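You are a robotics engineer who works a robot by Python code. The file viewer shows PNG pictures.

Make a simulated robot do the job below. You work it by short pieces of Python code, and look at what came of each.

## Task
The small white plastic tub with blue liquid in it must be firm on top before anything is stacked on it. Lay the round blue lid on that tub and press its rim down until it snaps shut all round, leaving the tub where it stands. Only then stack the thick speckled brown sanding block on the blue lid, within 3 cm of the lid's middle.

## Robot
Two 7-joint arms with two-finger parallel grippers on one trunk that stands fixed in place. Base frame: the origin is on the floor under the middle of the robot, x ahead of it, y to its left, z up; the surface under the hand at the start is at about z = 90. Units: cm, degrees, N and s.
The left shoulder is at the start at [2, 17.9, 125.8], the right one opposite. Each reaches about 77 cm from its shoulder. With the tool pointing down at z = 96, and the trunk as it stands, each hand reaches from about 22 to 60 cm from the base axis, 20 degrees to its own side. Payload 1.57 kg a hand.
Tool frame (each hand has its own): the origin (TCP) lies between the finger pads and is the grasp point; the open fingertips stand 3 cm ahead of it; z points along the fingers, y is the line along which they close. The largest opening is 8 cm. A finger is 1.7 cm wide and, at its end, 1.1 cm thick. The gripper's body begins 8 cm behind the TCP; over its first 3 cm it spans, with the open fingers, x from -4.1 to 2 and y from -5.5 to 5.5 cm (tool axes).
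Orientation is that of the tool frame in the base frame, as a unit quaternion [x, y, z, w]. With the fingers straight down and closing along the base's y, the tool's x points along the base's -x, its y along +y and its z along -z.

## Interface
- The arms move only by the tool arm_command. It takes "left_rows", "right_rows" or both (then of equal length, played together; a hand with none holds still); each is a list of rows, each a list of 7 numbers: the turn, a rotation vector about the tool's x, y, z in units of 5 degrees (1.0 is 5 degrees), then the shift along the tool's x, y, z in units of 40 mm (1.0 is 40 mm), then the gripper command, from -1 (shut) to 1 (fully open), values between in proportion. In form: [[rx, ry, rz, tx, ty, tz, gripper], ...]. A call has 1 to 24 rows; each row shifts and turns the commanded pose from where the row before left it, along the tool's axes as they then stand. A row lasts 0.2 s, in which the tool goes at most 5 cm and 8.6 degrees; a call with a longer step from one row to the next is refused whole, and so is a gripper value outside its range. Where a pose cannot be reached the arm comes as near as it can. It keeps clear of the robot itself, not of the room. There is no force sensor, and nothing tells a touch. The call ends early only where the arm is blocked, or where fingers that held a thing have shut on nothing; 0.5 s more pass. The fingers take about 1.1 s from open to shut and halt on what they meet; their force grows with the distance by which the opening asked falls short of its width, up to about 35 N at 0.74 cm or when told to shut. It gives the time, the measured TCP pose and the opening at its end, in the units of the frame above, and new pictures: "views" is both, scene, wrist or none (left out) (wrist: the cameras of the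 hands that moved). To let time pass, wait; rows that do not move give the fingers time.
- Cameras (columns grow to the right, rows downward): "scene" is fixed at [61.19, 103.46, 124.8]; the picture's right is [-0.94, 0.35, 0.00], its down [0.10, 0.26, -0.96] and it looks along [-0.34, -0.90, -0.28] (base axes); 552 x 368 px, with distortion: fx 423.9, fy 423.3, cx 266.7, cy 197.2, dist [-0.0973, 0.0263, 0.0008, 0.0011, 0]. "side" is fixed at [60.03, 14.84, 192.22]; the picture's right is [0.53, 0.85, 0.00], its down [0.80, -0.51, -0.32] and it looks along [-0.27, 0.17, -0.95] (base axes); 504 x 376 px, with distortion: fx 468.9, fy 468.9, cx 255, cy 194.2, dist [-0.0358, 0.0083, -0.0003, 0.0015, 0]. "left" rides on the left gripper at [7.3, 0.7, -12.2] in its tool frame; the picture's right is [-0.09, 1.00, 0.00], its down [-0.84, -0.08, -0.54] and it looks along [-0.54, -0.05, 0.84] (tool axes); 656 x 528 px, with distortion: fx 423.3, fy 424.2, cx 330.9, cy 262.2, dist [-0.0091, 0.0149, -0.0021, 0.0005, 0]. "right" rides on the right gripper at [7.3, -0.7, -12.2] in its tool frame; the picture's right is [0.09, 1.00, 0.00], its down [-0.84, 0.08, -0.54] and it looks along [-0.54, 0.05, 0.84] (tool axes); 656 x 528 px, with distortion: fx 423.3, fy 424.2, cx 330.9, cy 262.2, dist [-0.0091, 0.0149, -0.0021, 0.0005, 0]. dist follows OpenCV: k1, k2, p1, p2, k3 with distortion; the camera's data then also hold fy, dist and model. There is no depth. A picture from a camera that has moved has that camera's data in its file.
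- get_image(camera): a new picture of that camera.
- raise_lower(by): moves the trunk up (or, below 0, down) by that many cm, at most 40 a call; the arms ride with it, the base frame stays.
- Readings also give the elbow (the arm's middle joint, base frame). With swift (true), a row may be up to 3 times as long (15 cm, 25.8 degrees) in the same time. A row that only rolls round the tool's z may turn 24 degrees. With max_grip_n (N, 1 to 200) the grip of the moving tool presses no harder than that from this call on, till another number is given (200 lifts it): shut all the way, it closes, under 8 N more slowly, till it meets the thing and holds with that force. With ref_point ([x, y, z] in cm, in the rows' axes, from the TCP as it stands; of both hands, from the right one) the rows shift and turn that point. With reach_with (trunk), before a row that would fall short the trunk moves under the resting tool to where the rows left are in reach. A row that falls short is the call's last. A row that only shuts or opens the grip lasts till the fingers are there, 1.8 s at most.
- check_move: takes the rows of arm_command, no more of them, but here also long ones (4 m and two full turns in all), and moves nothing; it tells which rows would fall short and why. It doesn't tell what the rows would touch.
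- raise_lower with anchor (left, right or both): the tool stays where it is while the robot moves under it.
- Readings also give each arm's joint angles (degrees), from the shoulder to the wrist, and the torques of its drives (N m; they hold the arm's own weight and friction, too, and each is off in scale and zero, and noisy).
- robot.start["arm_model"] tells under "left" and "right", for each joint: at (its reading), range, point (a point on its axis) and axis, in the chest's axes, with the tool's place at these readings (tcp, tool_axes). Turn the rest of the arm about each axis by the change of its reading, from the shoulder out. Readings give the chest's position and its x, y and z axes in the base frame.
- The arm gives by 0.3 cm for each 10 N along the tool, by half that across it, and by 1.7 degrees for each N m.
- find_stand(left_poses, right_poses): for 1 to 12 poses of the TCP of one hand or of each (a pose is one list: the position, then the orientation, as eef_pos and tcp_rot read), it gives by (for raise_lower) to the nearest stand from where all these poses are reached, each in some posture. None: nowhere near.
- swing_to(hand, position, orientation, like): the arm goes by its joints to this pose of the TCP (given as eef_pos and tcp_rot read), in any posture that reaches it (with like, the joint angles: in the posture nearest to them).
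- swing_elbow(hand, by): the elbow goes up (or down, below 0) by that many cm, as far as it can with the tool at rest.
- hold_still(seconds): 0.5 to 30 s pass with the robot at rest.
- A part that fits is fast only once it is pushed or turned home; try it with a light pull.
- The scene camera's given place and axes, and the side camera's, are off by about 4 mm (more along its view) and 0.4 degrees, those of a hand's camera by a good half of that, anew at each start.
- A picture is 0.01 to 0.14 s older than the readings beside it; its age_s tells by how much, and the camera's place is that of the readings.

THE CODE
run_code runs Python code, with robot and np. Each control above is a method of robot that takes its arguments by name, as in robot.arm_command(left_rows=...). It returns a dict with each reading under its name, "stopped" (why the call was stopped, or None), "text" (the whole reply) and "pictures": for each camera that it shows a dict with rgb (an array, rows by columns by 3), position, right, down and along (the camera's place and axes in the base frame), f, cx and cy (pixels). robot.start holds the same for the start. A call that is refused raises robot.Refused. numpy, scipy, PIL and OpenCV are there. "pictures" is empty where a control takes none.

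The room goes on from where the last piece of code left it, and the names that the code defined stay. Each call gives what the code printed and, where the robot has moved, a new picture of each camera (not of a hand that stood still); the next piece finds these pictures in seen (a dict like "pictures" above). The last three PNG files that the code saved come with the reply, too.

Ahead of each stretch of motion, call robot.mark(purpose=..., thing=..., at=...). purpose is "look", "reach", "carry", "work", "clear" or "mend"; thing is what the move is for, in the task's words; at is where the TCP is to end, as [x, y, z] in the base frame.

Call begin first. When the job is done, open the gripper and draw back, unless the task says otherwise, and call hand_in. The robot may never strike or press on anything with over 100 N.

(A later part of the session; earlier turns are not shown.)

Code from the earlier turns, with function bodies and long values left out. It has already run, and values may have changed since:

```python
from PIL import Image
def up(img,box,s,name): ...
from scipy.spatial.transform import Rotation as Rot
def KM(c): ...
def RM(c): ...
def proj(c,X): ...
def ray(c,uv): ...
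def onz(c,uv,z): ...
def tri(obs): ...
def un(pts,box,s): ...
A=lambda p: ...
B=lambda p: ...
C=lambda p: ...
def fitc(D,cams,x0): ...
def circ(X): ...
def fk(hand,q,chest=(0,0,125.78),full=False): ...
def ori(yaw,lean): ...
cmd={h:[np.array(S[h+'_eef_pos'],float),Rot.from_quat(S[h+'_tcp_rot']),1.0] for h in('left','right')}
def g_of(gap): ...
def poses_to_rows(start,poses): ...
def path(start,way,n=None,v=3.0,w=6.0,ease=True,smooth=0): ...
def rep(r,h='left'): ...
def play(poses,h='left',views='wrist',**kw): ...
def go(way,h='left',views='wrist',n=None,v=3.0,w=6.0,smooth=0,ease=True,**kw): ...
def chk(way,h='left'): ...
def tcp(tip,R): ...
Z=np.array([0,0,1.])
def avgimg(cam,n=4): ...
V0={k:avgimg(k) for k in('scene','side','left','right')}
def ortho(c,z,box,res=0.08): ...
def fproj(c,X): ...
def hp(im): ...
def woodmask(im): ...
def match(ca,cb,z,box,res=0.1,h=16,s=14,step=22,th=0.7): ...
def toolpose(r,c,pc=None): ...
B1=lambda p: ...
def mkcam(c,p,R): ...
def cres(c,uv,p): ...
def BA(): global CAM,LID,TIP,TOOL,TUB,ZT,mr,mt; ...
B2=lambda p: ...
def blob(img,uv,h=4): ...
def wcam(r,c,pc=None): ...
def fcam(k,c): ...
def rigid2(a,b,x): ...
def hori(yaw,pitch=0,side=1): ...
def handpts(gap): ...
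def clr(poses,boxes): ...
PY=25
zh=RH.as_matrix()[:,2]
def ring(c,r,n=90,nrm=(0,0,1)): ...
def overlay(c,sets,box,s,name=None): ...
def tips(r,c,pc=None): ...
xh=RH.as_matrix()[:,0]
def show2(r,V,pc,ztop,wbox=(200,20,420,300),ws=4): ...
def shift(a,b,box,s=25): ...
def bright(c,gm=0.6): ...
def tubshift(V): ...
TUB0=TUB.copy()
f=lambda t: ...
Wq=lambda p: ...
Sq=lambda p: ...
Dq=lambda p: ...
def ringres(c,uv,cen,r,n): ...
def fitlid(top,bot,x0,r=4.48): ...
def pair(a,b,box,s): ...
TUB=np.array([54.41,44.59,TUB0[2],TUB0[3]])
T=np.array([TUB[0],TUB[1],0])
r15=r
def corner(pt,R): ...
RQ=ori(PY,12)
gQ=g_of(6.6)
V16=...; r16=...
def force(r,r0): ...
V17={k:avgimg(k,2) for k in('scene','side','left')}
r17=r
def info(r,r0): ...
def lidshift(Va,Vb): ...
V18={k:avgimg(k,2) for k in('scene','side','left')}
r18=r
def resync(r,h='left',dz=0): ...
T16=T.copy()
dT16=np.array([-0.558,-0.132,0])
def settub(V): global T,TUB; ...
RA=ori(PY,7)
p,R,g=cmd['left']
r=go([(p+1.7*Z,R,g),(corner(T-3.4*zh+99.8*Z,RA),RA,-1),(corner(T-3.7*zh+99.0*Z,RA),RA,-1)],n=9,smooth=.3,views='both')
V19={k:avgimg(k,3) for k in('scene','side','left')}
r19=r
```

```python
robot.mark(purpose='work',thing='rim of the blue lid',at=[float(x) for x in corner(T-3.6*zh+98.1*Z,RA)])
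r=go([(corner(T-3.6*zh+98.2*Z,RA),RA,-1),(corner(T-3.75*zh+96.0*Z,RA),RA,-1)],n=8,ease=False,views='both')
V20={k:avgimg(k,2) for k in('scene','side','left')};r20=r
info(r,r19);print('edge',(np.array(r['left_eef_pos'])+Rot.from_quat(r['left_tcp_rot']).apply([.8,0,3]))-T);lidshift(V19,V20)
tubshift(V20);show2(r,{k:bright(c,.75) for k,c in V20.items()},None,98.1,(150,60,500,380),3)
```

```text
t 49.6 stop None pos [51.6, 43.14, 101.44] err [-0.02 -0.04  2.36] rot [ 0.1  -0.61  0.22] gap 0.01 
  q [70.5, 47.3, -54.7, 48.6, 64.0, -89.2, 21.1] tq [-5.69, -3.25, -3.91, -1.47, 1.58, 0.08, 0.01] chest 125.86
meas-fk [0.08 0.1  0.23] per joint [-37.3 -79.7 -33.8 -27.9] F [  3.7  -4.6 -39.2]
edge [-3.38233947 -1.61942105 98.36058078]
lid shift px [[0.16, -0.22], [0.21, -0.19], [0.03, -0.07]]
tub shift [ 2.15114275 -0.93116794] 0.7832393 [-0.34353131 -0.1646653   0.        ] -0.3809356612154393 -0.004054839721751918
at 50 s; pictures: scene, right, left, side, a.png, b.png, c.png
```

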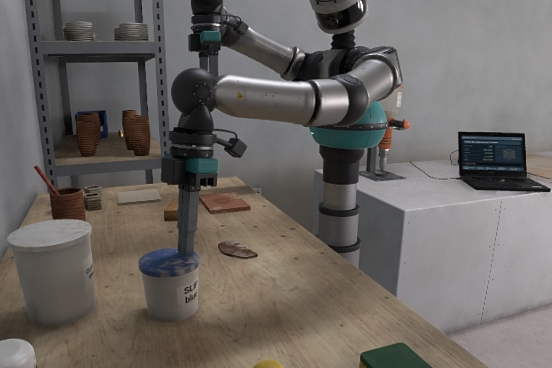

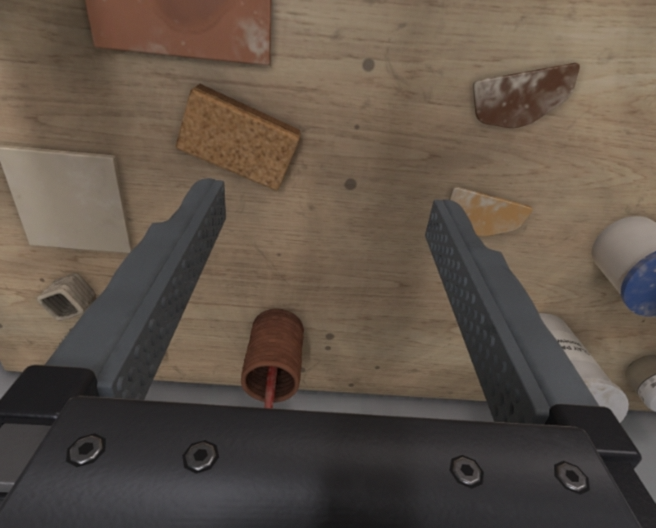

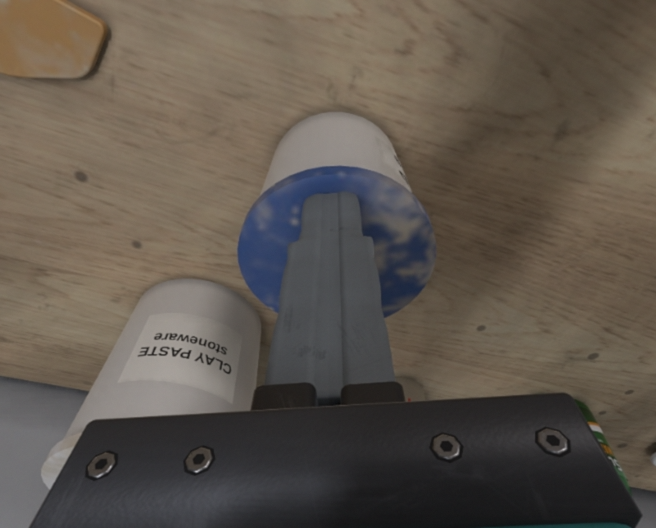

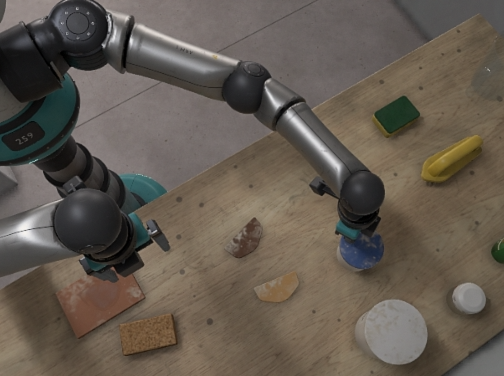

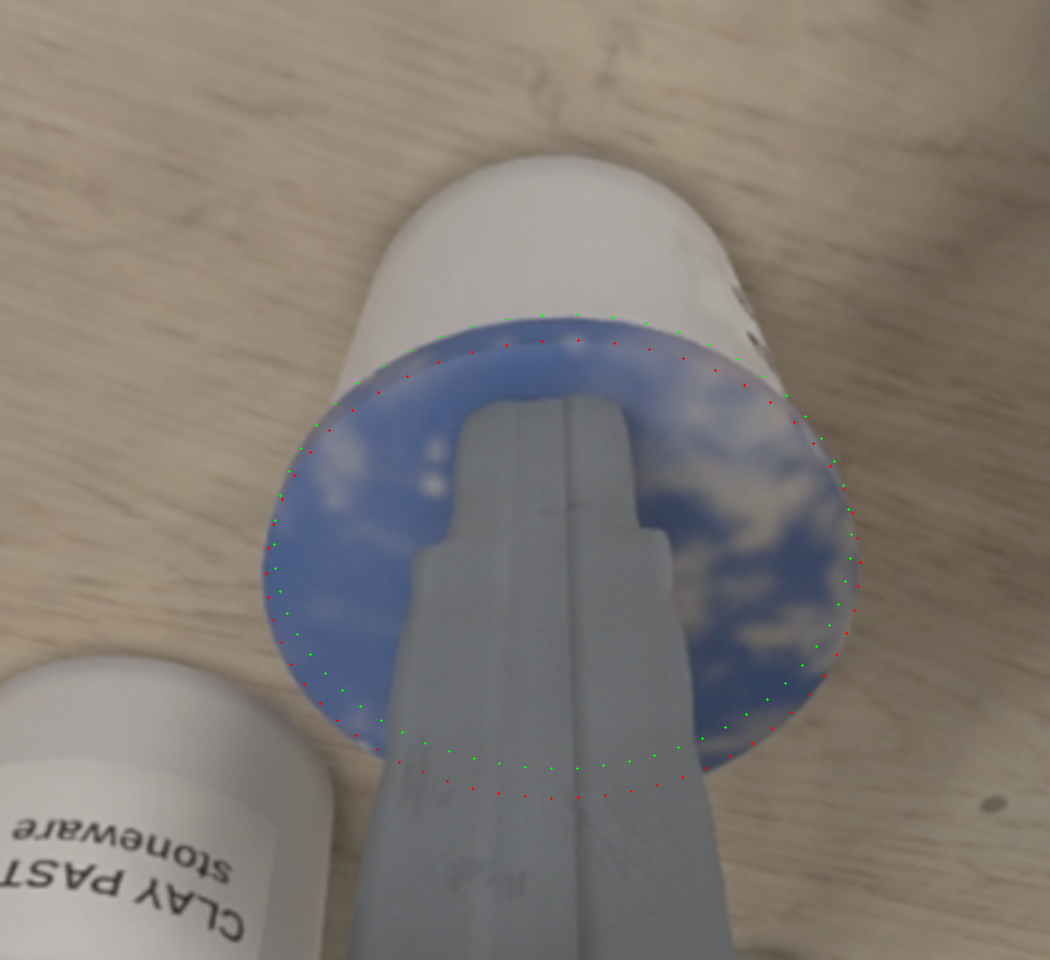

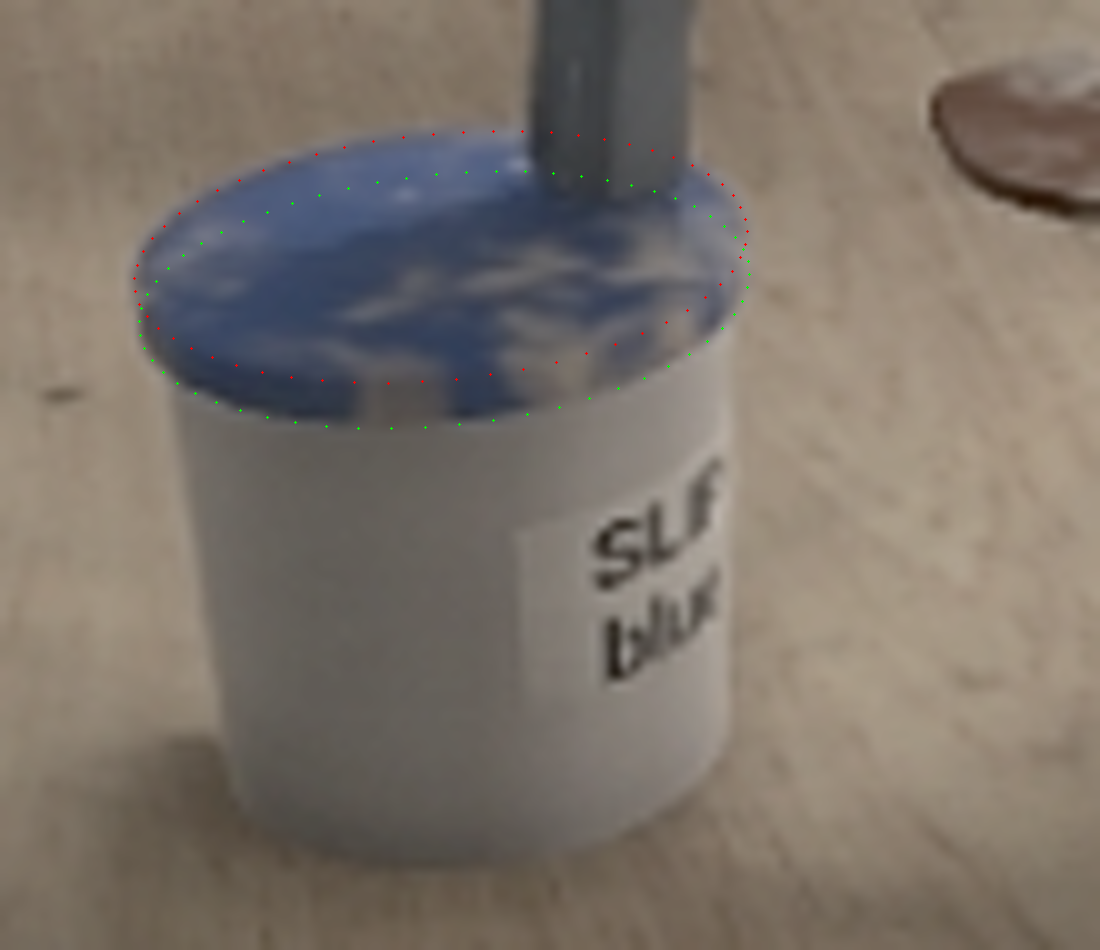

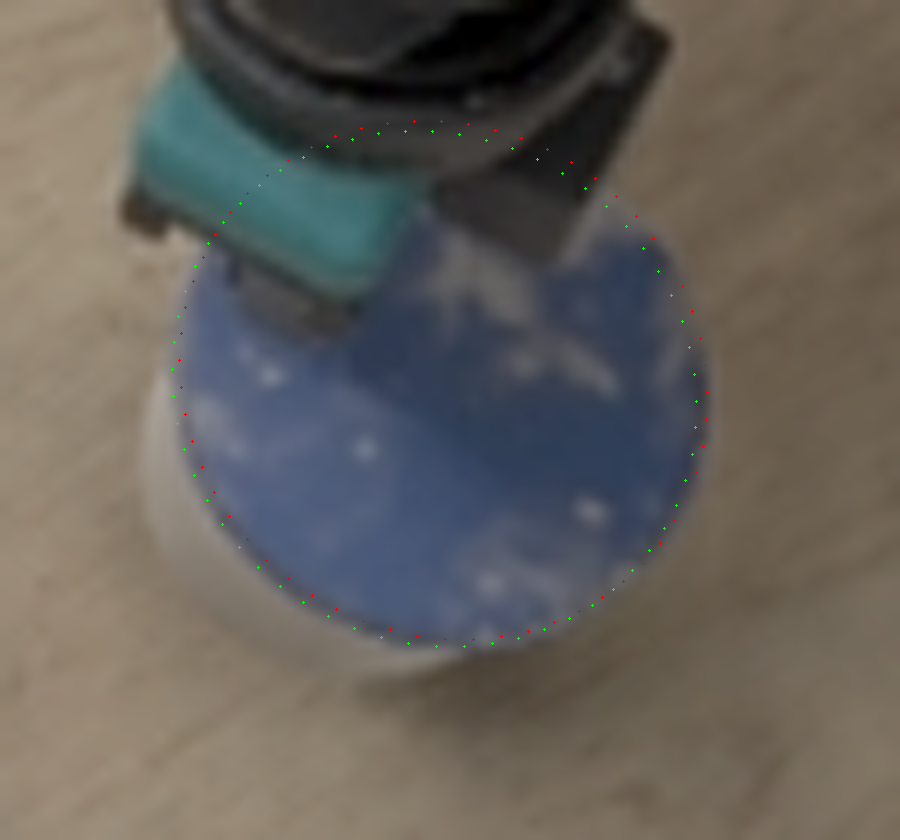

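```python
def jac(r):
    P,O,pts,axs=fk('left',r['left_joint angles'],np.array(r['chest position']),True);tip=P+3*O[:,2]+.8*O[:,0]
    return np.array([np.cross(a,tip-b)/100 for a,b in zip(axs,pts)]),axs,P,O
Bm=np.c_[zh,xh,Z];wt=1/np.array([.8,.6,.5,.4,.12,.12,.05])
def force2(r,r0):
    J,axs,P,O=jac(r);dt=np.array(r['left_joint torques'])-r0['left_joint torques']
    A_=np.c_[J@Bm,axs@zh];A_=np.r_[A_*wt[:,None],[[0,0,0,1/.3]]];s=np.linalg.lstsq(A_,np.r_[dt*wt,0],rcond=None)[0]
    return s.round(2),((A_@s)[:7]/wt-dt).round(2)
for r_,r0 in((r16,r16),(r17,r16),(r18,r16),(r19,r19),(r20,r19)):
    J,axs,P,O=jac(r_);Cx=np.array(r_['chest axes']).T;ch=np.array(r_['chest position'])
    Pc=ch+Cx@(P-ch)
    print(force2(r_,r0),'\n   chest rot',(np.degrees(Rot.from_matrix(Cx).as_rotvec())@Bm).round(2),ch,'meas-fk',((r_['left_eef_pos']-Pc)@Bm).round(2),(np.degrees((Rot.from_quat(r_['left_tcp_rot'])*Rot.from_matrix(Cx@O).inv()).as_rotvec())@Bm).round(2))
print((jac(r20)[0]@Bm).round(3))
```

```text
(array([0., 0., 0., 0.]), array([0., 0., 0., 0., 0., 0., 0.])) 
   chest rot [0. 0. 0.] [-3.0000e-02  3.0000e-02  1.2581e+02] meas-fk [ 0.06 -0.04  0.01] [-0.03 -0.11 -0.07]
(array([  4.76,  -2.77, -22.58,   0.03]), array([-0.55, -0.19,  0.36,  0.31, -0.07, -0.02,  0.05])) 
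   chest rot [ 0.02 -0.16  0.  ] [ -0.28  -0.13 125.69] meas-fk [0.08 0.04 0.16] [-0.08 -0.04 -0.08]
(array([-2.04, -0.43, -6.46, -0.05]), array([ 0.14, -0.35,  0.25, -0.24, -0.02, -0.01, -0.  ])) 
   chest rot [ 0.02 -0.09 -0.  ] [-1.2000e-01 -9.0000e-02  1.2572e+02] meas-fk [0.11 0.05 0.12] [ 0.03 -0.13 -0.01]
(array([0., 0., 0., 0.]), array([0., 0., 0., 0., 0., 0., 0.])) 
   chest rot [0.01 0.   0.  ] [ 1.0000e-01 -1.0000e-02  1.2588e+02] meas-fk [-0.06  0.02 -0.04] [-0.01 -0.09  0.03]
(array([  1.3 ,  -5.76, -39.44,  -0.16]), array([ 0.01, -0.13, -0.16,  0.21, -0.03, -0.01,  0.02])) 
   chest rot [ 0.02 -0.2   0.  ] [ -0.34  -0.28 125.86] meas-fk [ 0.02  0.05 -0.01] [ 0.1   0.04 -0.07]
[[ 0.251 -0.117  0.495]
 [ 0.021  0.607  0.084]
 [ 0.105 -0.121  0.203]
 [ 0.024 -0.269  0.12 ]
 [-0.085 -0.224 -0.007]
 [ 0.223 -0.085  0.022]
 [ 0.    -0.008  0.   ]]
at 50 s; pictures: none, as the robot has not moved
```

```python
from scipy.optimize import nnls
E={16:([-0.08,-0.04,0.11],[0.2,-0.18,-0.02]),17:([-0.11,0.05,1.46],[0.11,-0.32,0.08]),19:([0,-0.12,-0.04],[-0.32,0.24,0.08]),20:([-0.02,-0.04,2.36],[0.1,-0.61,0.22])}
AA=[];bb=[]
for r_,r0,i,j in((r17,r16,17,16),(r20,r19,20,19)):
    J,axs,P,O=jac(r_);dt=np.array(r_['left_joint torques'])-r0['left_joint torques']
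    Cx=np.array(r_['chest axes']).T;ch=np.array(r_['chest position']);dc=ch+Cx@(P-ch)-P+ch-r0['chest position'];rc=np.degrees(Rot.from_matrix(Cx).as_rotvec())
    e=np.r_[np.array(E[i][0])-E[j][0]-dc,np.array(E[i][1])-E[j][1]-rc]
    M=-np.r_[(J*100*np.pi/180).T,axs.T]*dt;w_=np.r_[[1/.1]*3,[1/.2]*3];AA.append(M*w_[:,None]);bb.append(e*w_);print(e.round(2),dc.round(2))
AA=np.vstack(AA);bb=np.concatenate(bb)
c_,e=nnls(AA,bb);print(c_.round(3),e)
G=np.array([[1,0,0],[1,0,0],[0,1,0],[0,1,0],[0,0,1],[0,0,1],[0,0,1.]]);c3_,e=nnls(AA@G,bb);print(c3_,e,(AA@G@c3_-bb).round(1))
```

```text
[ 0.16  0.21  1.27 -0.18 -0.    0.1 ] [-0.19 -0.12  0.08]
[ 0.34  0.31  2.18  0.32 -0.67  0.14] [-0.36 -0.23  0.22]
[0.097 0.111 0.    0.145 0.    2.208 2.84 ] 9.791188354512421
[0.09626556 0.00014977 0.        ] 11.18233710239421 [ 1.6  0.9 -3.7  1.3 -4.7  1.   2.5  3.2 -5.5 -0.5 -5.5  2.3]
at 50 s; pictures: none, as the robot has not moved
```

```python
def spot(a,rad=3.7):
    P=T+rad*(np.cos(np.radians(a))*zh+np.sin(np.radians(a))*xh);D=np.linalg.norm(P[:2]-[2,17.9])
    lean=max(7,np.degrees(np.arcsin((D+0.78-54.3)/24)));return P,ori(PY,lean),lean
PR={}
def press(a,zlow=96.05):
    P,R,lean=spot(a);p,Q,g=cmd['left'];c0=p+Q.apply([.8,0,3]);c0[2]=0
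    cp=-0.1*zh+0.12*xh
    ps=[[corner(c0-cp*.5+97.3*Z,Q),Q,-1],[corner(c0-cp+98.6*Z,Q),Q,-1],[corner(c0-cp+99.4*Z,Q),Q,-1]]
    ps+=path(ps[-1],[(corner(P+99.4*Z,R),R,-1)],n=2,ease=False)
    ps+=[[corner(P+z*Z+cp*k,R),R,-1] for z,k in((98.8,0),(98.2,0),(97.4,.4),(96.7,.7),(zlow,1))]
    t=robot.check_move(left_rows=poses_to_rows(cmd['left'],ps))['text']
    assert 'every row' in t,t
    robot.mark(purpose='work',thing='rim of the blue lid',at=[float(x) for x in corner(P+98.3*Z,R)])
    print('--- spot',a,'lean',round(lean,1));r=play(ps,views='both');V={k:r['pictures'][k] for k in r['pictures']};PR[a]=r
    print('F',force2(r,r16)[0],'edge',((np.array(r['left_eef_pos'])+Rot.from_quat(r['left_tcp_rot']).apply([.8,0,3])-T)@Bm).round(2))
    T0=T.copy();settub(V);lidshift(V19,V)
    return r['stopped'] is None and np.linalg.norm(T-T0)<0.45
ims=[]
for a in (135,90,45,0):
    ok=press(a);ims.append(overlay(bright(fcam('scene',PR[a]['pictures']['scene']),.75),[ring(T+98.1*Z,4.49,40),ring(T+97.4*Z,4.49,40)],(125,235,215,325),6))
    if not ok: break
while len(ims)<4: ims.append(ims[0]*0)
Image.fromarray(np.vstack([np.hstack(ims[:2]),np.hstack(ims[2:])])).save('a.png')
```

```text
--- spot 135 lean 7.2
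t 52.0 stop None pos [51.41, 46.03, 101.41] err [ 0.02 -0.06  2.28] rot [-0.24 -0.34  0.1 ] gap 0.01 
  q [72.3, 46.2, -53.5, 39.8, 62.9, -87.9, 13.6] tq [-5.01, -2.64, -3.68, -2.99, 0.65, 0.08, -0.09] chest 125.87
F [  2.18  -2.83 -40.12  -0.11] edge [-2.71  2.65 98.33]
tub shift [ 2.37120238 -0.90412573] 0.7108987 [-0.37200321 -0.14617476  0.        ] -0.39892552958261257 0.02473602176191397
T [54.59599679 44.57582524  0.        ]
lid shift px [[0.03, 0.08], [0.57, 0.1], [0.25, -0.29]]
--- spot 90 lean 13.7
t 54.3 stop None pos [52.98, 48.05, 101.5] err [0.03 0.03 2.35] rot [-0.01 -1.    0.11] gap 0.01 
  q [70.3, 47.9, -51.5, 41.6, 60.8, -81.1, 13.4] tq [-5.16, -1.9, -3.61, -2.67, 1.01, -1.06, -0.05] chest 125.87
F [  1.31  -2.61 -36.42  -0.18] edge [-1.00e-02  3.81e+00  9.84e+01]
tub shift [ 2.30149594 -0.90258379] 0.7264867 [-0.36242199 -0.14910669  0.        ] -0.391481083679 0.018029595582572437
T [54.60557801 44.57289331  0.        ]
lid shift px [[-0.07, 0.13], [0.75, 0.24], [0.24, 0.23]]
--- spot 45 lean 20.0
t 56.7 stop None pos [55.49, 47.99, 101.46] err [ 0.01 -0.01  2.32] rot [ 0.03 -1.24  0.3 ] gap 0.01 
  q [70.6, 46.8, -54.1, 41.0, 60.4, -73.1, 15.1] tq [-4.74, -2.37, -3.75, -2.53, 1.19, -1.66, -0.05] chest 125.89
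F [  2.31  -3.11 -35.01  -0.08] edge [ 2.58  2.7  98.37]
tub shift [ 2.13615233 -0.90040526] 0.78178054 [-0.33977757 -0.15648863  0.        ] -0.37407800928379176 0.0017693389856395124
T [54.62822243 44.56551137  0.        ]
lid shift px [[-0.24, 0.26], [-0.06, 0.11], [-0.1, 0.24]]
--- spot 0 lean 22.5
t 58.9 stop None pos [57.57, 46.07, 101.43] err [0.1  0.05 2.3 ] rot [ 0.24 -1.24  0.08] gap 0.01 
  q [70.8, 43.5, -53.8, 40.3, 57.1, -70.9, 17.7] tq [-5.32, -1.37, -3.68, -2.66, 1.26, -2.16, 0.03] chest 125.89
F [  0.91  -2.06 -33.59  -0.18] edge [ 3.78  0.1  98.36]
tub shift [ 1.4107466  -1.12127578] 0.7089511 [-0.25315332 -0.25564882  0.        ] -0.33747667875001225 -0.12470929796218508
T [54.71484668 44.46635118  0.        ]
lid shift px [[-0.59, 0.7], [-1.35, 0.27], [-1.5, -0.09]]
at 59 s; pictures: scene, left, side, a.png
```

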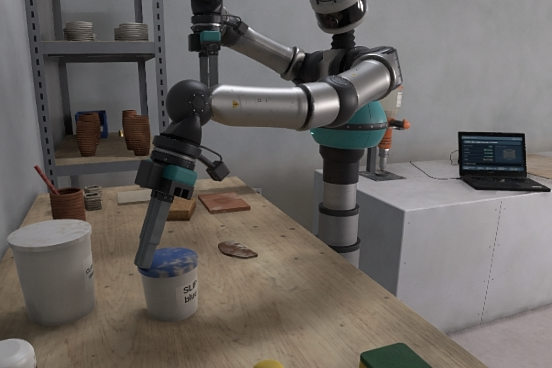

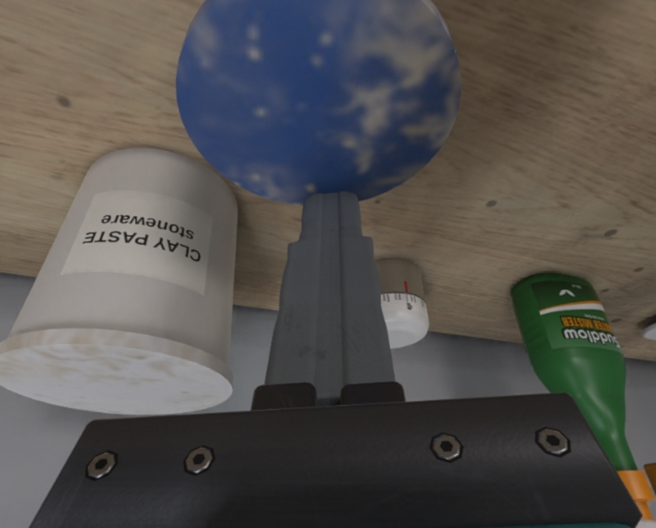

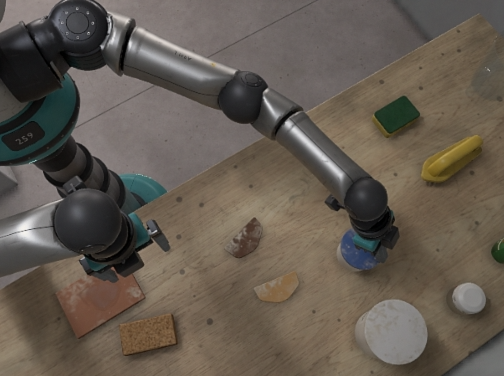

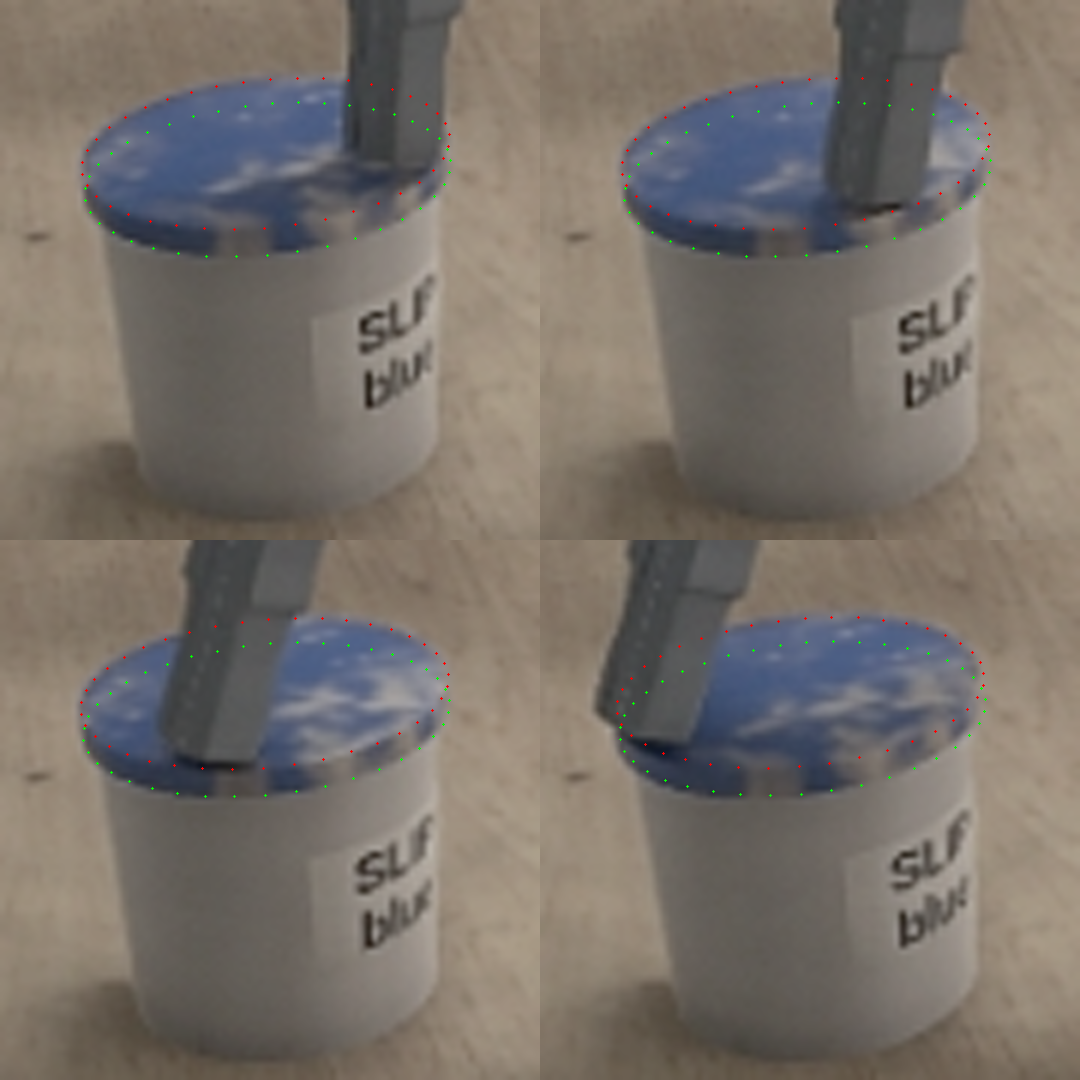

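```python
spot.__defaults__=(3.6,)
ims=[]
for a in (-45,-90,-135):
    T=np.array([54.62,44.57,0])
    ok=press(a);ims.append(overlay(bright(fcam('scene',PR[a]['pictures']['scene']),.75),[ring([54.62,44.57,98.1],4.49,40),ring([54.62,44.57,97.4],4.49,40)],(125,235,215,325),6))
    if not ok: break
while len(ims)<4: ims.append(ims[0]*0)
Image.fromarray(np.vstack([np.hstack(ims[:2]),np.hstack(ims[2:])])).save('a.png')
```

```text
--- spot -45 lean 19.4
t 61.1 stop None pos [57.88, 43.08, 101.45] err [ 0.24 -0.22  2.3 ] rot [ 0.11 -0.83  0.06] gap 0.01 
  q [71.7, 40.5, -53.3, 40.2, 56.0, -75.4, 19.7] tq [-5.21, -0.51, -3.56, -3.09, 0.95, -1.57, 0.06] chest 125.89
F [  1.93  -1.07 -34.12  -0.24] edge [ 2.61 -2.74 98.36]
tub shift [ 1.69629538 -1.80833277] 0.73236406 [-0.33031614 -0.44169508  0.        ] -0.4860364965290969 -0.26071405316406293
T [54.63768386 44.28030492  0.        ]
lid shift px [[-1.08, -0.31], [-1.23, -0.37], [-1.18, -1.03]]
--- spot -90 lean 13.2
t 63.3 stop None pos [56.02, 41.36, 101.45] err [-0.07 -0.05  2.3 ] rot [-0.21 -0.65  0.19] gap 0.01 
  q [73.4, 40.2, -56.1, 40.6, 60.0, -82.0, 20.7] tq [-4.33, -1.16, -3.19, -2.25, 1.0, -0.66, -0.01] chest 125.89
F [  1.56  -2.72 -34.36  -0.15] edge [-0.16 -3.53 98.35]
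tub shift [ 1.93023568 -1.18182752] 0.81883097 [-0.32736469 -0.24801868  0.        ] -0.40151039116077003 -0.08643096800969428
T [54.64063531 44.47398132  0.        ]
lid shift px [[-0.09, -0.29], [-0.19, -0.39], [-0.14, -0.66]]
--- spot -135 lean 7
t 65.5 stop None pos [53.66, 41.36, 101.42] err [ 0.02 -0.07  2.29] rot [-0.11 -0.66 -0.02] gap 0.01 
  q [72.9, 41.6, -54.4, 41.8, 61.5, -88.5, 19.7] tq [-5.9, -0.8, -3.76, -3.11, 0.59, -0.54, -0.01] chest 125.89
F [ -0.52  -1.21 -37.8   -0.23] edge [-2.63 -2.52 98.34]
tub shift [ 1.93632848 -1.10087182] 0.826413 [-0.32369295 -0.22424227  0.        ] -0.3881343216449256 -0.066433960995976
T [54.64430705 44.49775773  0.        ]
lid shift px [[-0.23, -0.57], [-0.07, -0.47], [-0.39, -0.46]]
at 66 s; pictures: scene, left, side, a.png
```

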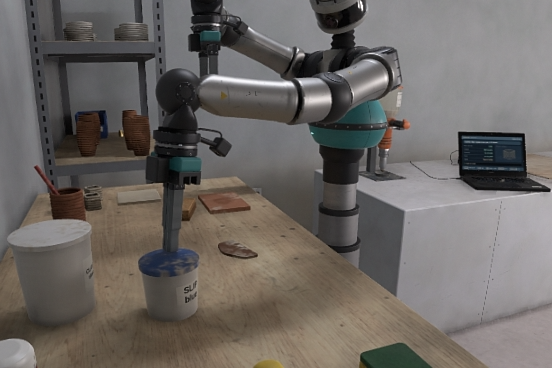

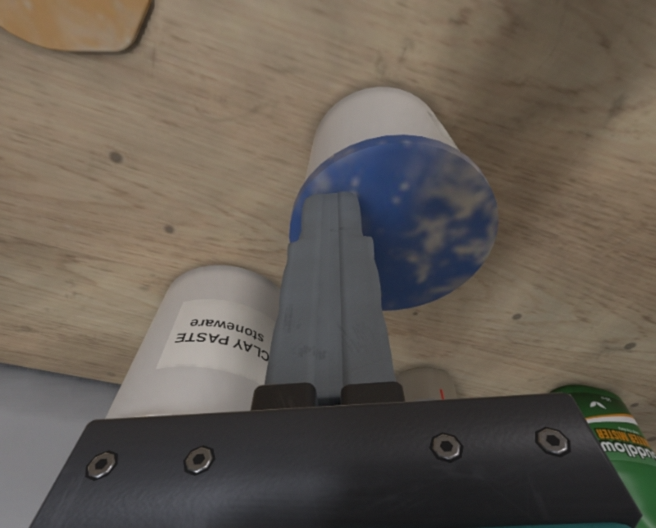

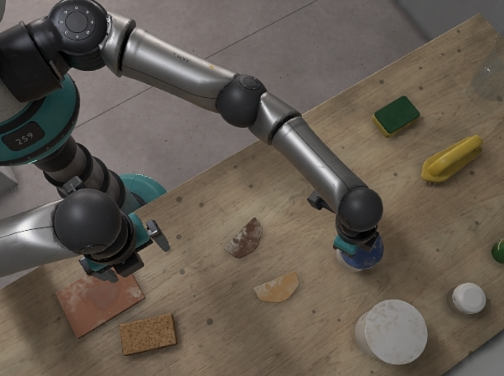

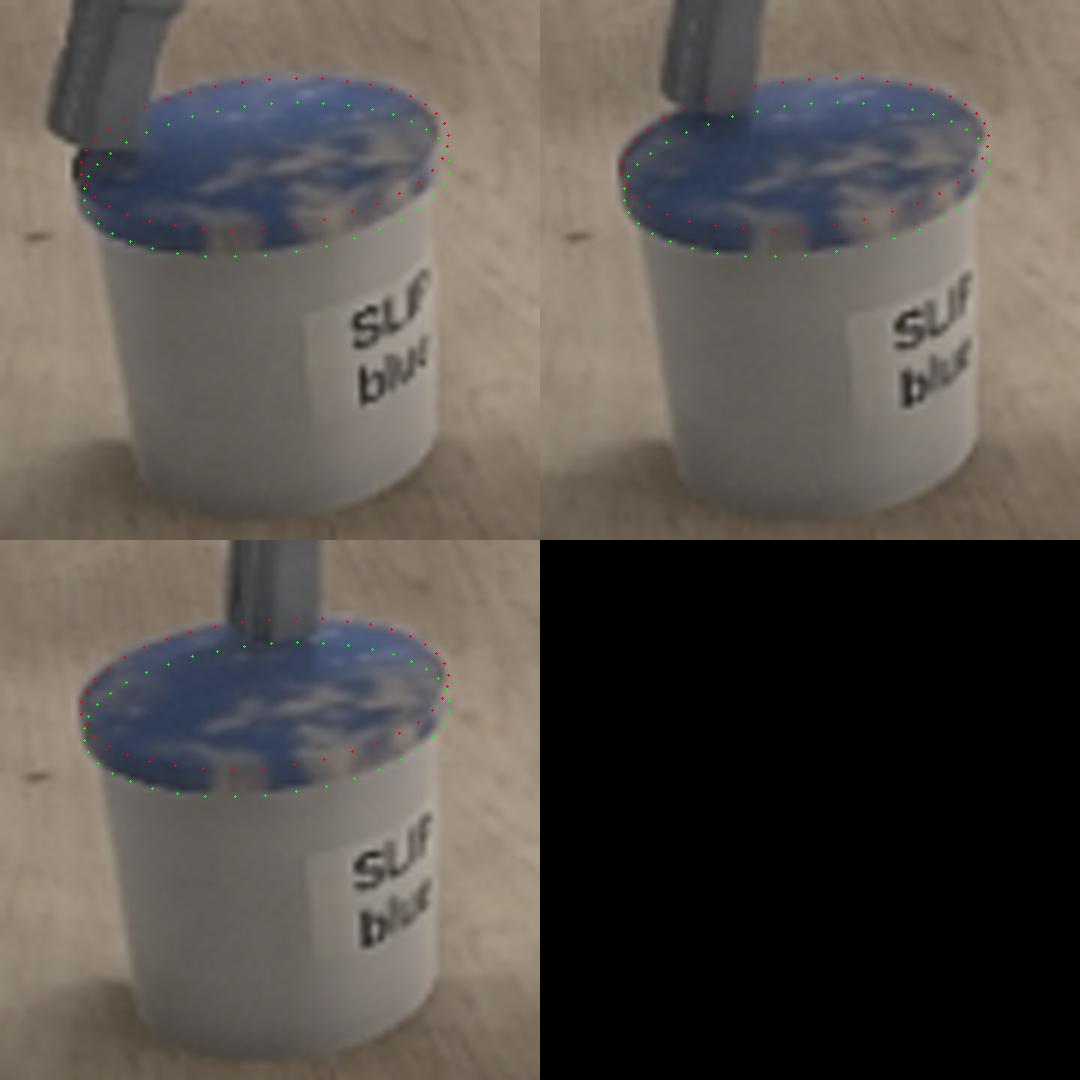

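```python
T=np.array([54.63,44.54,0]);p,Q,g=cmd['left'];c0=p+Q.apply([.8,0,3]);c0[2]=0
robot.mark(purpose='work',thing='round blue lid (check that it is fast)',at=[float(x) for x in corner(T-5.75*zh+97.65*Z,RA)])
ps=[[corner(c0+z*Z,Q),Q,-1] for z in(97.3,98.6,99.4)]
ps+=path(ps[-1],[(corner(T-6.8*zh+99.4*Z,RA),RA,-1),(corner(T-6.6*zh+97.65*Z,RA),RA,-1)],n=7,smooth=.3)
r=play(ps,views='both');r21=r
V21={k:avgimg(k,4) for k in('scene','side','left')};settub(V21)
r=go([(corner(T-5.75*zh+97.65*Z,RA),RA,-1)],n=4,views='both');r22=r
V22={k:avgimg(k,4) for k in('scene','side','left')};tubshift(V22);lidshift(V21,V22)
print('tub',[shift(V21['scene']['rgb'],V22['scene']['rgb'],b,7)[0].round(2) for b in((172,284,202,306),(138,280,156,300),(140,305,202,325))],force2(r22,r21))
Image.fromarray(pair(V21['scene'],V22['scene'],(130,235,220,330),8)).save('a.png')
Image.fromarray(pair(V21['left'],V22['left'],(220,120,460,360),3)).save('b.png')
```

```text
t 68.0 stop None pos [48.8, 41.99, 100.86] err [-0.24  0.06  0.13] rot [-0.23  0.38 -0.02] gap 0.01 
  q [64.9, 54.5, -54.2, 64.5, 67.5, -91.1, 29.1] tq [11.66, 4.42, 3.64, 1.5, -0.16, 0.13, -0.04] chest 125.81
tub shift [ 2.10391776 -1.00268809] 0.82746947 [-0.34107661 -0.18766296  0.        ] -0.38843017652387707 -0.025935195203857068
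T [54.62692339 44.53433704  0.        ]
t 69.1 stop None pos [49.48, 42.33, 100.55] err [-0.32  0.04 -0.18] rot [-0.25  0.49 -0.02] gap 0.01 
  q [66.2, 52.6, -54.5, 60.3, 66.7, -90.8, 26.9] tq [12.55, 3.34, 3.3, 1.06, -0.32, 0.31, -0.14] chest 125.81
tub shift [ 1.03463456 -0.50545675] 0.7689551 [-0.16804248 -0.09566514  0.        ] -0.19272803815656775 -0.015684239537888015
lid shift px [[-1.08, 0.67], [-1.19, 0.58], [-1.12, 0.26]]
tub [array([-1.07,  0.46]), array([-1.08,  1.6 ]), array([-0.86,  0.16])] (array([ 1.11, -0.84, -0.76,  0.26]), array([-0.98,  0.64,  0.17,  0.55, -0.01,  0.02,  0.08]))
at 69 s; pictures: scene, right, left, side, a.png, b.png
```

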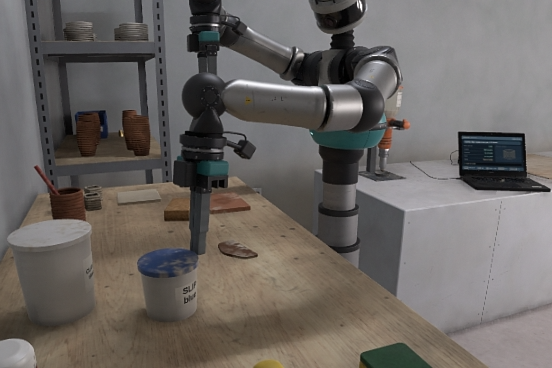

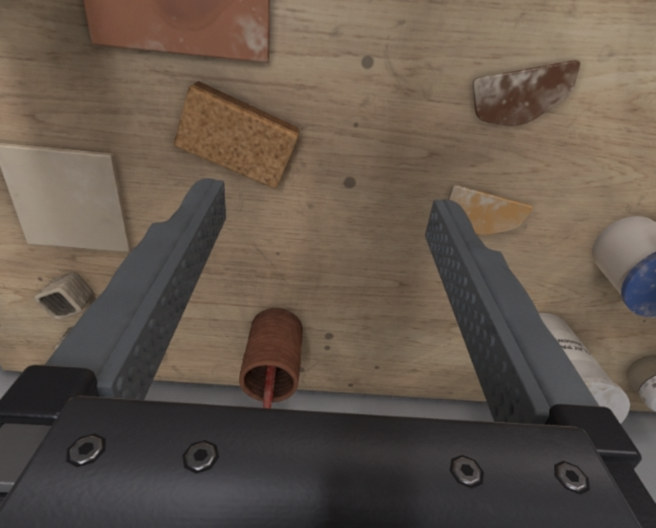

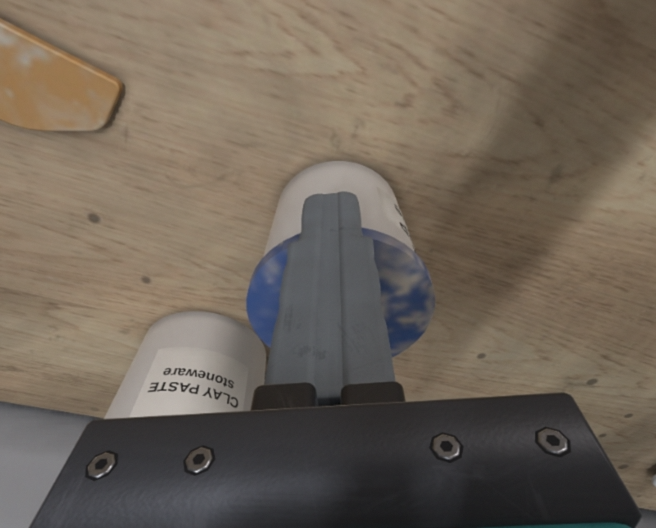

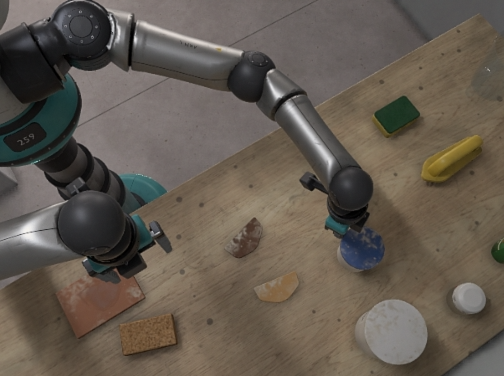

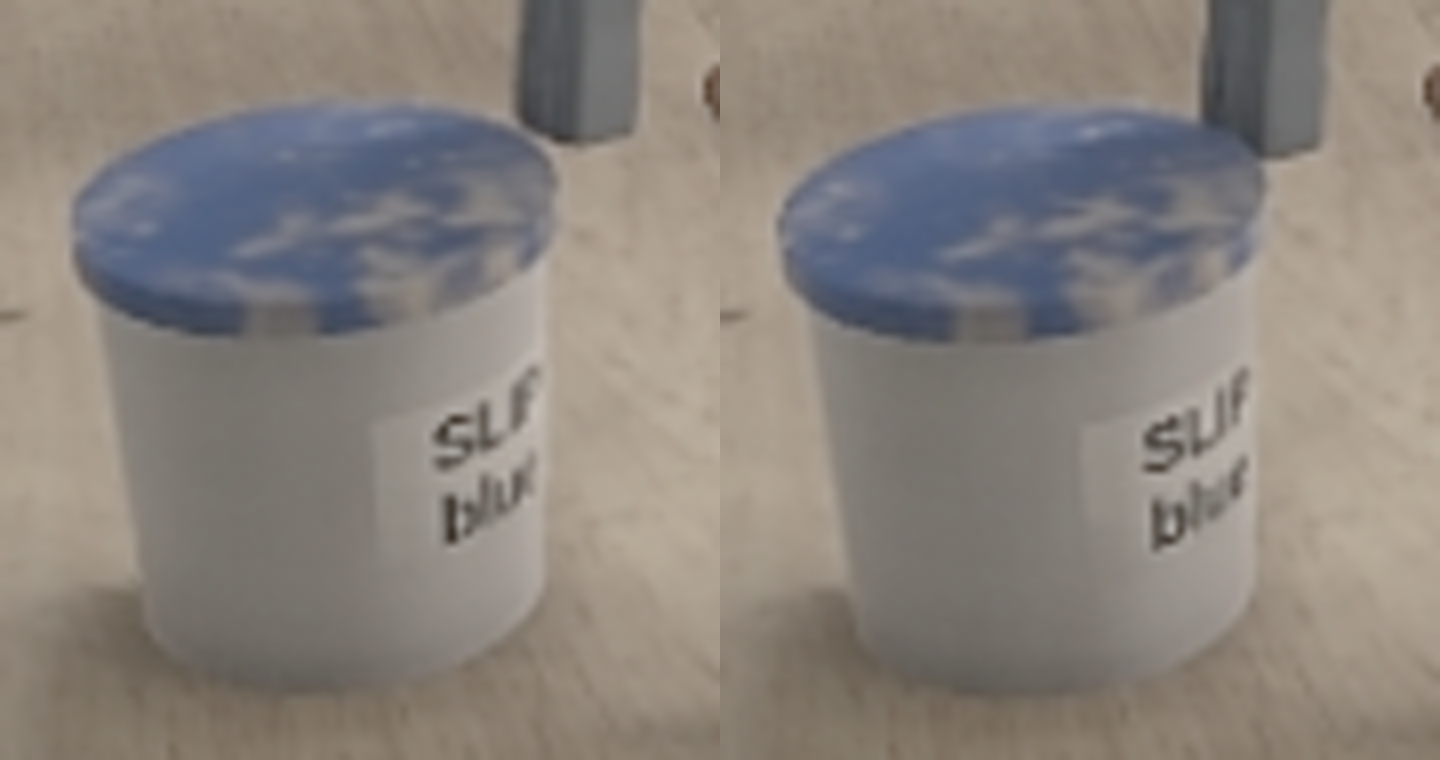

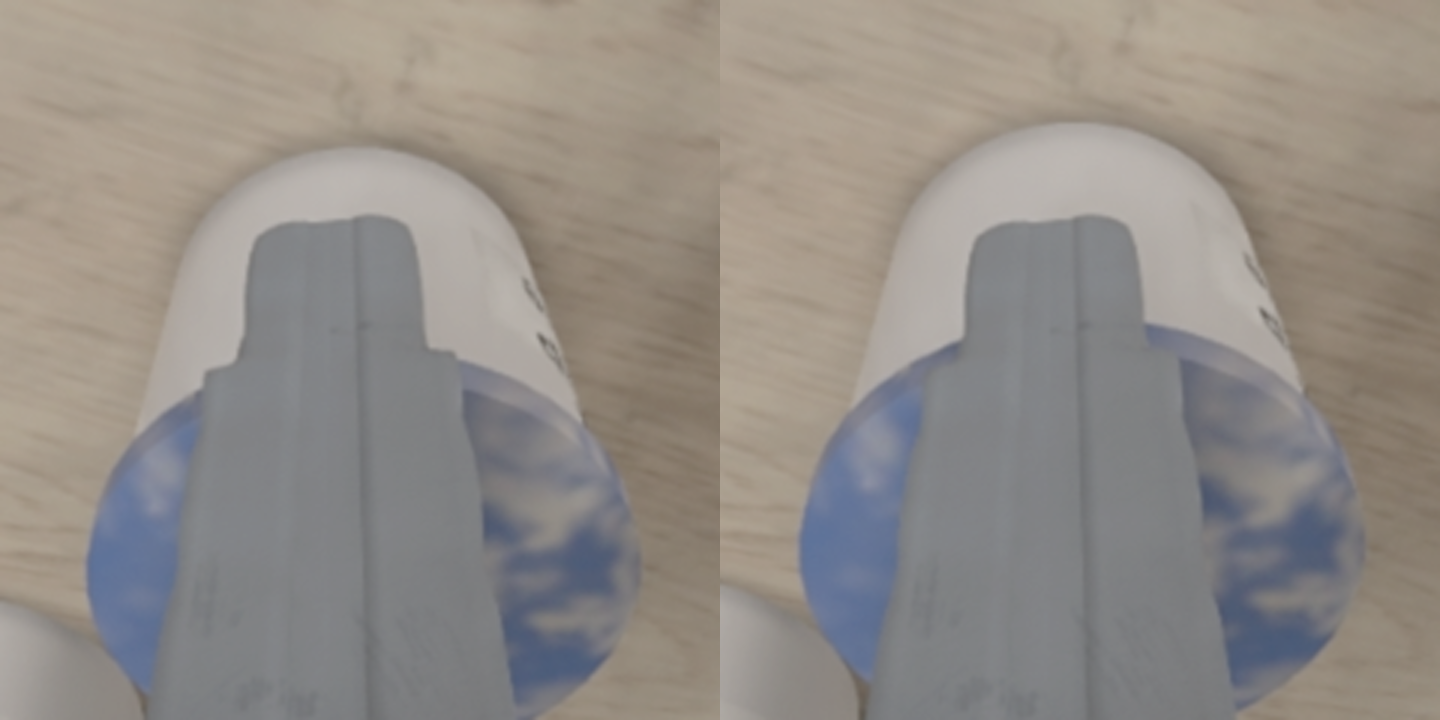

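```python
settub(V22)
overlay(bright(V0['right'],.75),[],(160,65,320,205),7,'a.png');overlay(bright(V0['side'],.7),[],(105,300,195,370),11,'b.png');overlay(bright(V0['scene'],.7),[],(150,185,215,230),14,'c.png');
```

```text
tub shift [ 1.03463456 -0.50545675] 0.7689551 [-0.16804248 -0.09566514  0.        ] -0.19272803815656775 -0.015684239537888015
T [54.79995752 44.62633486  0.        ]
at 69 s; pictures: a.png, b.png, c.png
```

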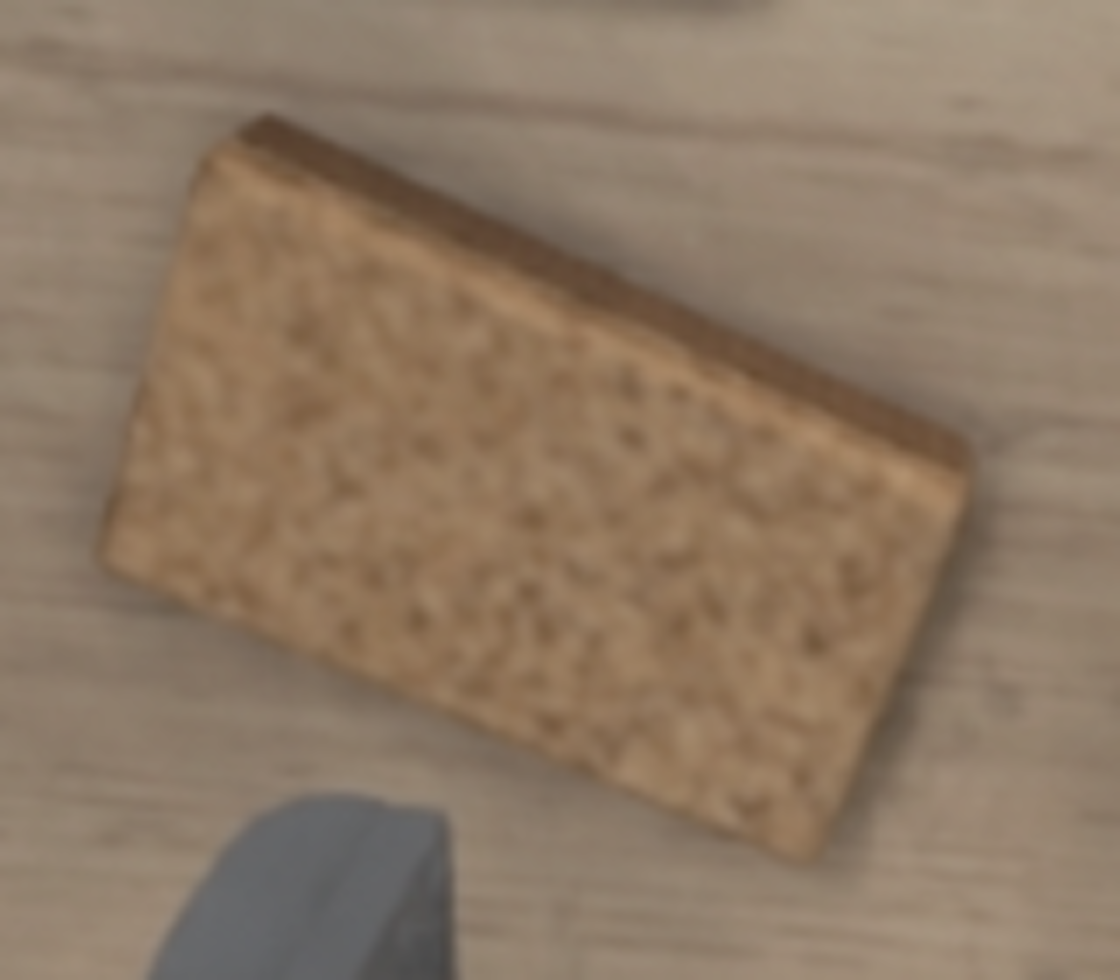

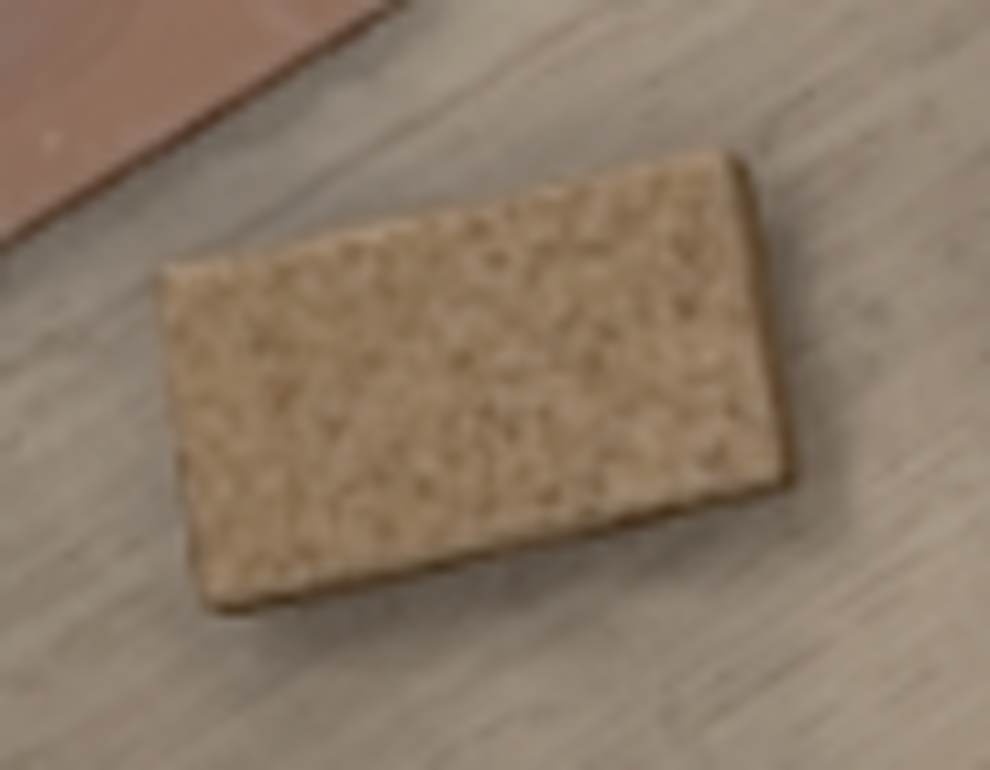

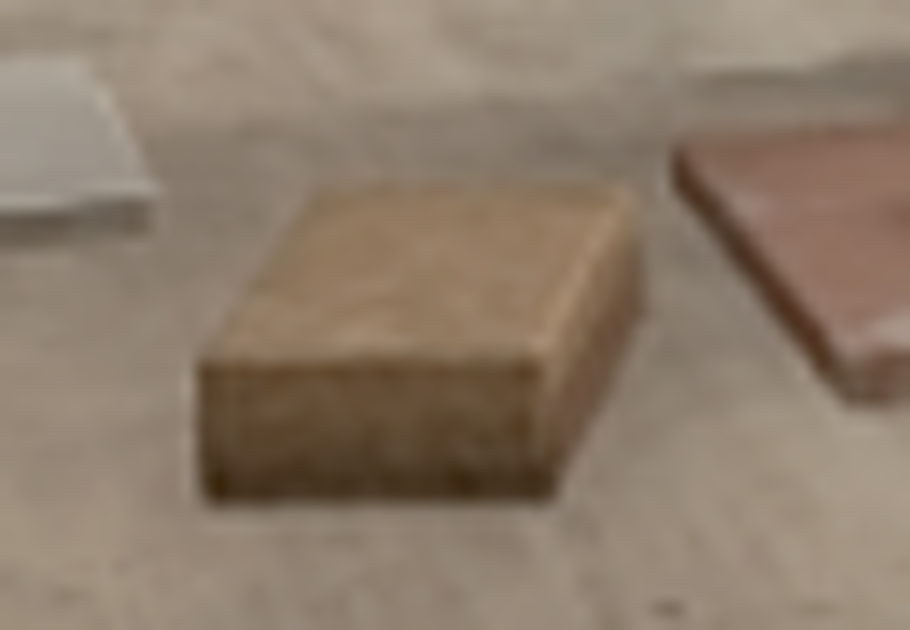

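```python
a=un([(205,165),(963,500),(815,868),(95,560)],(160,65),7);b=un([(158,266),(730,143),(782,478),(205,606)],(105,300),11);c=un([(632,184),(542,358),(198,362),(325,186)],(150,185),14)
K=np.array([tri([(CAM['right'],a[i]),(CAM['side'],b[i]),(CAM['scene'],c[i])])[0] for i in range(4)]);print(K.round(2))
BC=K.mean(0);la=(K[1]-K[0]+K[2]-K[3])/2;sa=(K[3]-K[0]+K[2]-K[1])/2;BY=np.degrees(np.arctan2(la[1],la[0]));print(BC,np.linalg.norm(la),np.linalg.norm(sa),BY)
print('tile',onz(CAM['right'],[(92,44),(268,62)],91))
RB=ori(BY,13);RT=ori(35,13);B0=np.array([BC[0],BC[1],0])
p,R,g=cmd['left']
wayL=[(p-1.2*zh+1.0*Z,R,-1),(np.array([45.5,37,104.]),ori(30,8),-.7),(tcp(B0+[0,5,99.5],ori(BY-4,13)),ori(BY-4,13),1),(tcp(B0+96*Z,RB),RB,1)]
psL=path(cmd['left'],wayL,n=20,smooth=1.2)
resync(r22,'right')
psR=path(cmd['right'],[([31,-31,120],ori(0,0),1)],n=15);psR+=[psR[-1]]*5
rl=poses_to_rows(cmd['left'],psL);rr_=poses_to_rows(cmd['right'],psR)
print(np.linalg.norm(np.array(rl)[:,3:6],axis=1).max()*4,np.linalg.norm(np.array(rr_)[:,3:6],axis=1).max()*4)
print([round(float((np.linalg.norm((Q.apply(handpts((g+1)*4))+q)[:,:2]-T[:2],axis=1)-4.5)[(Q.apply(handpts((g+1)*4))+q)[:,2]<102].min()),1) for q,Q,g in psL[:6]])
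ext=[[tcp(B0+90.6*Z,RB),RB,1],[tcp(B0+102*Z,RB),RB,1],[tcp(T+102*Z,RT),RT,1],[tcp(T+98.9*Z,RT),RT,1]]
print(robot.check_move(left_rows=poses_to_rows(cmd['left'],psL+ext),right_rows=poses_to_rows(cmd['right'],psR+[psR[-1]]*4))['text'])
```

```text
[[40.96 -5.48 92.75]
 [44.57  4.64 92.63]
 [50.3   2.59 92.58]
 [46.58 -7.57 92.64]]
[45.60217458 -1.4545182  92.64950511] 10.784920589873082 6.046788354137568 70.12474495560564
tile [[ 38.47568418 -14.49374633  91.        ]
 [ 38.45210696   1.46066535  91.        ]]
3.1709598150154785 3.4524522068064907
[0.6, 1.8, 3.3, 5.1, 6.8, 8.7]
every row is in reach
at 69 s; pictures: scene, side
```

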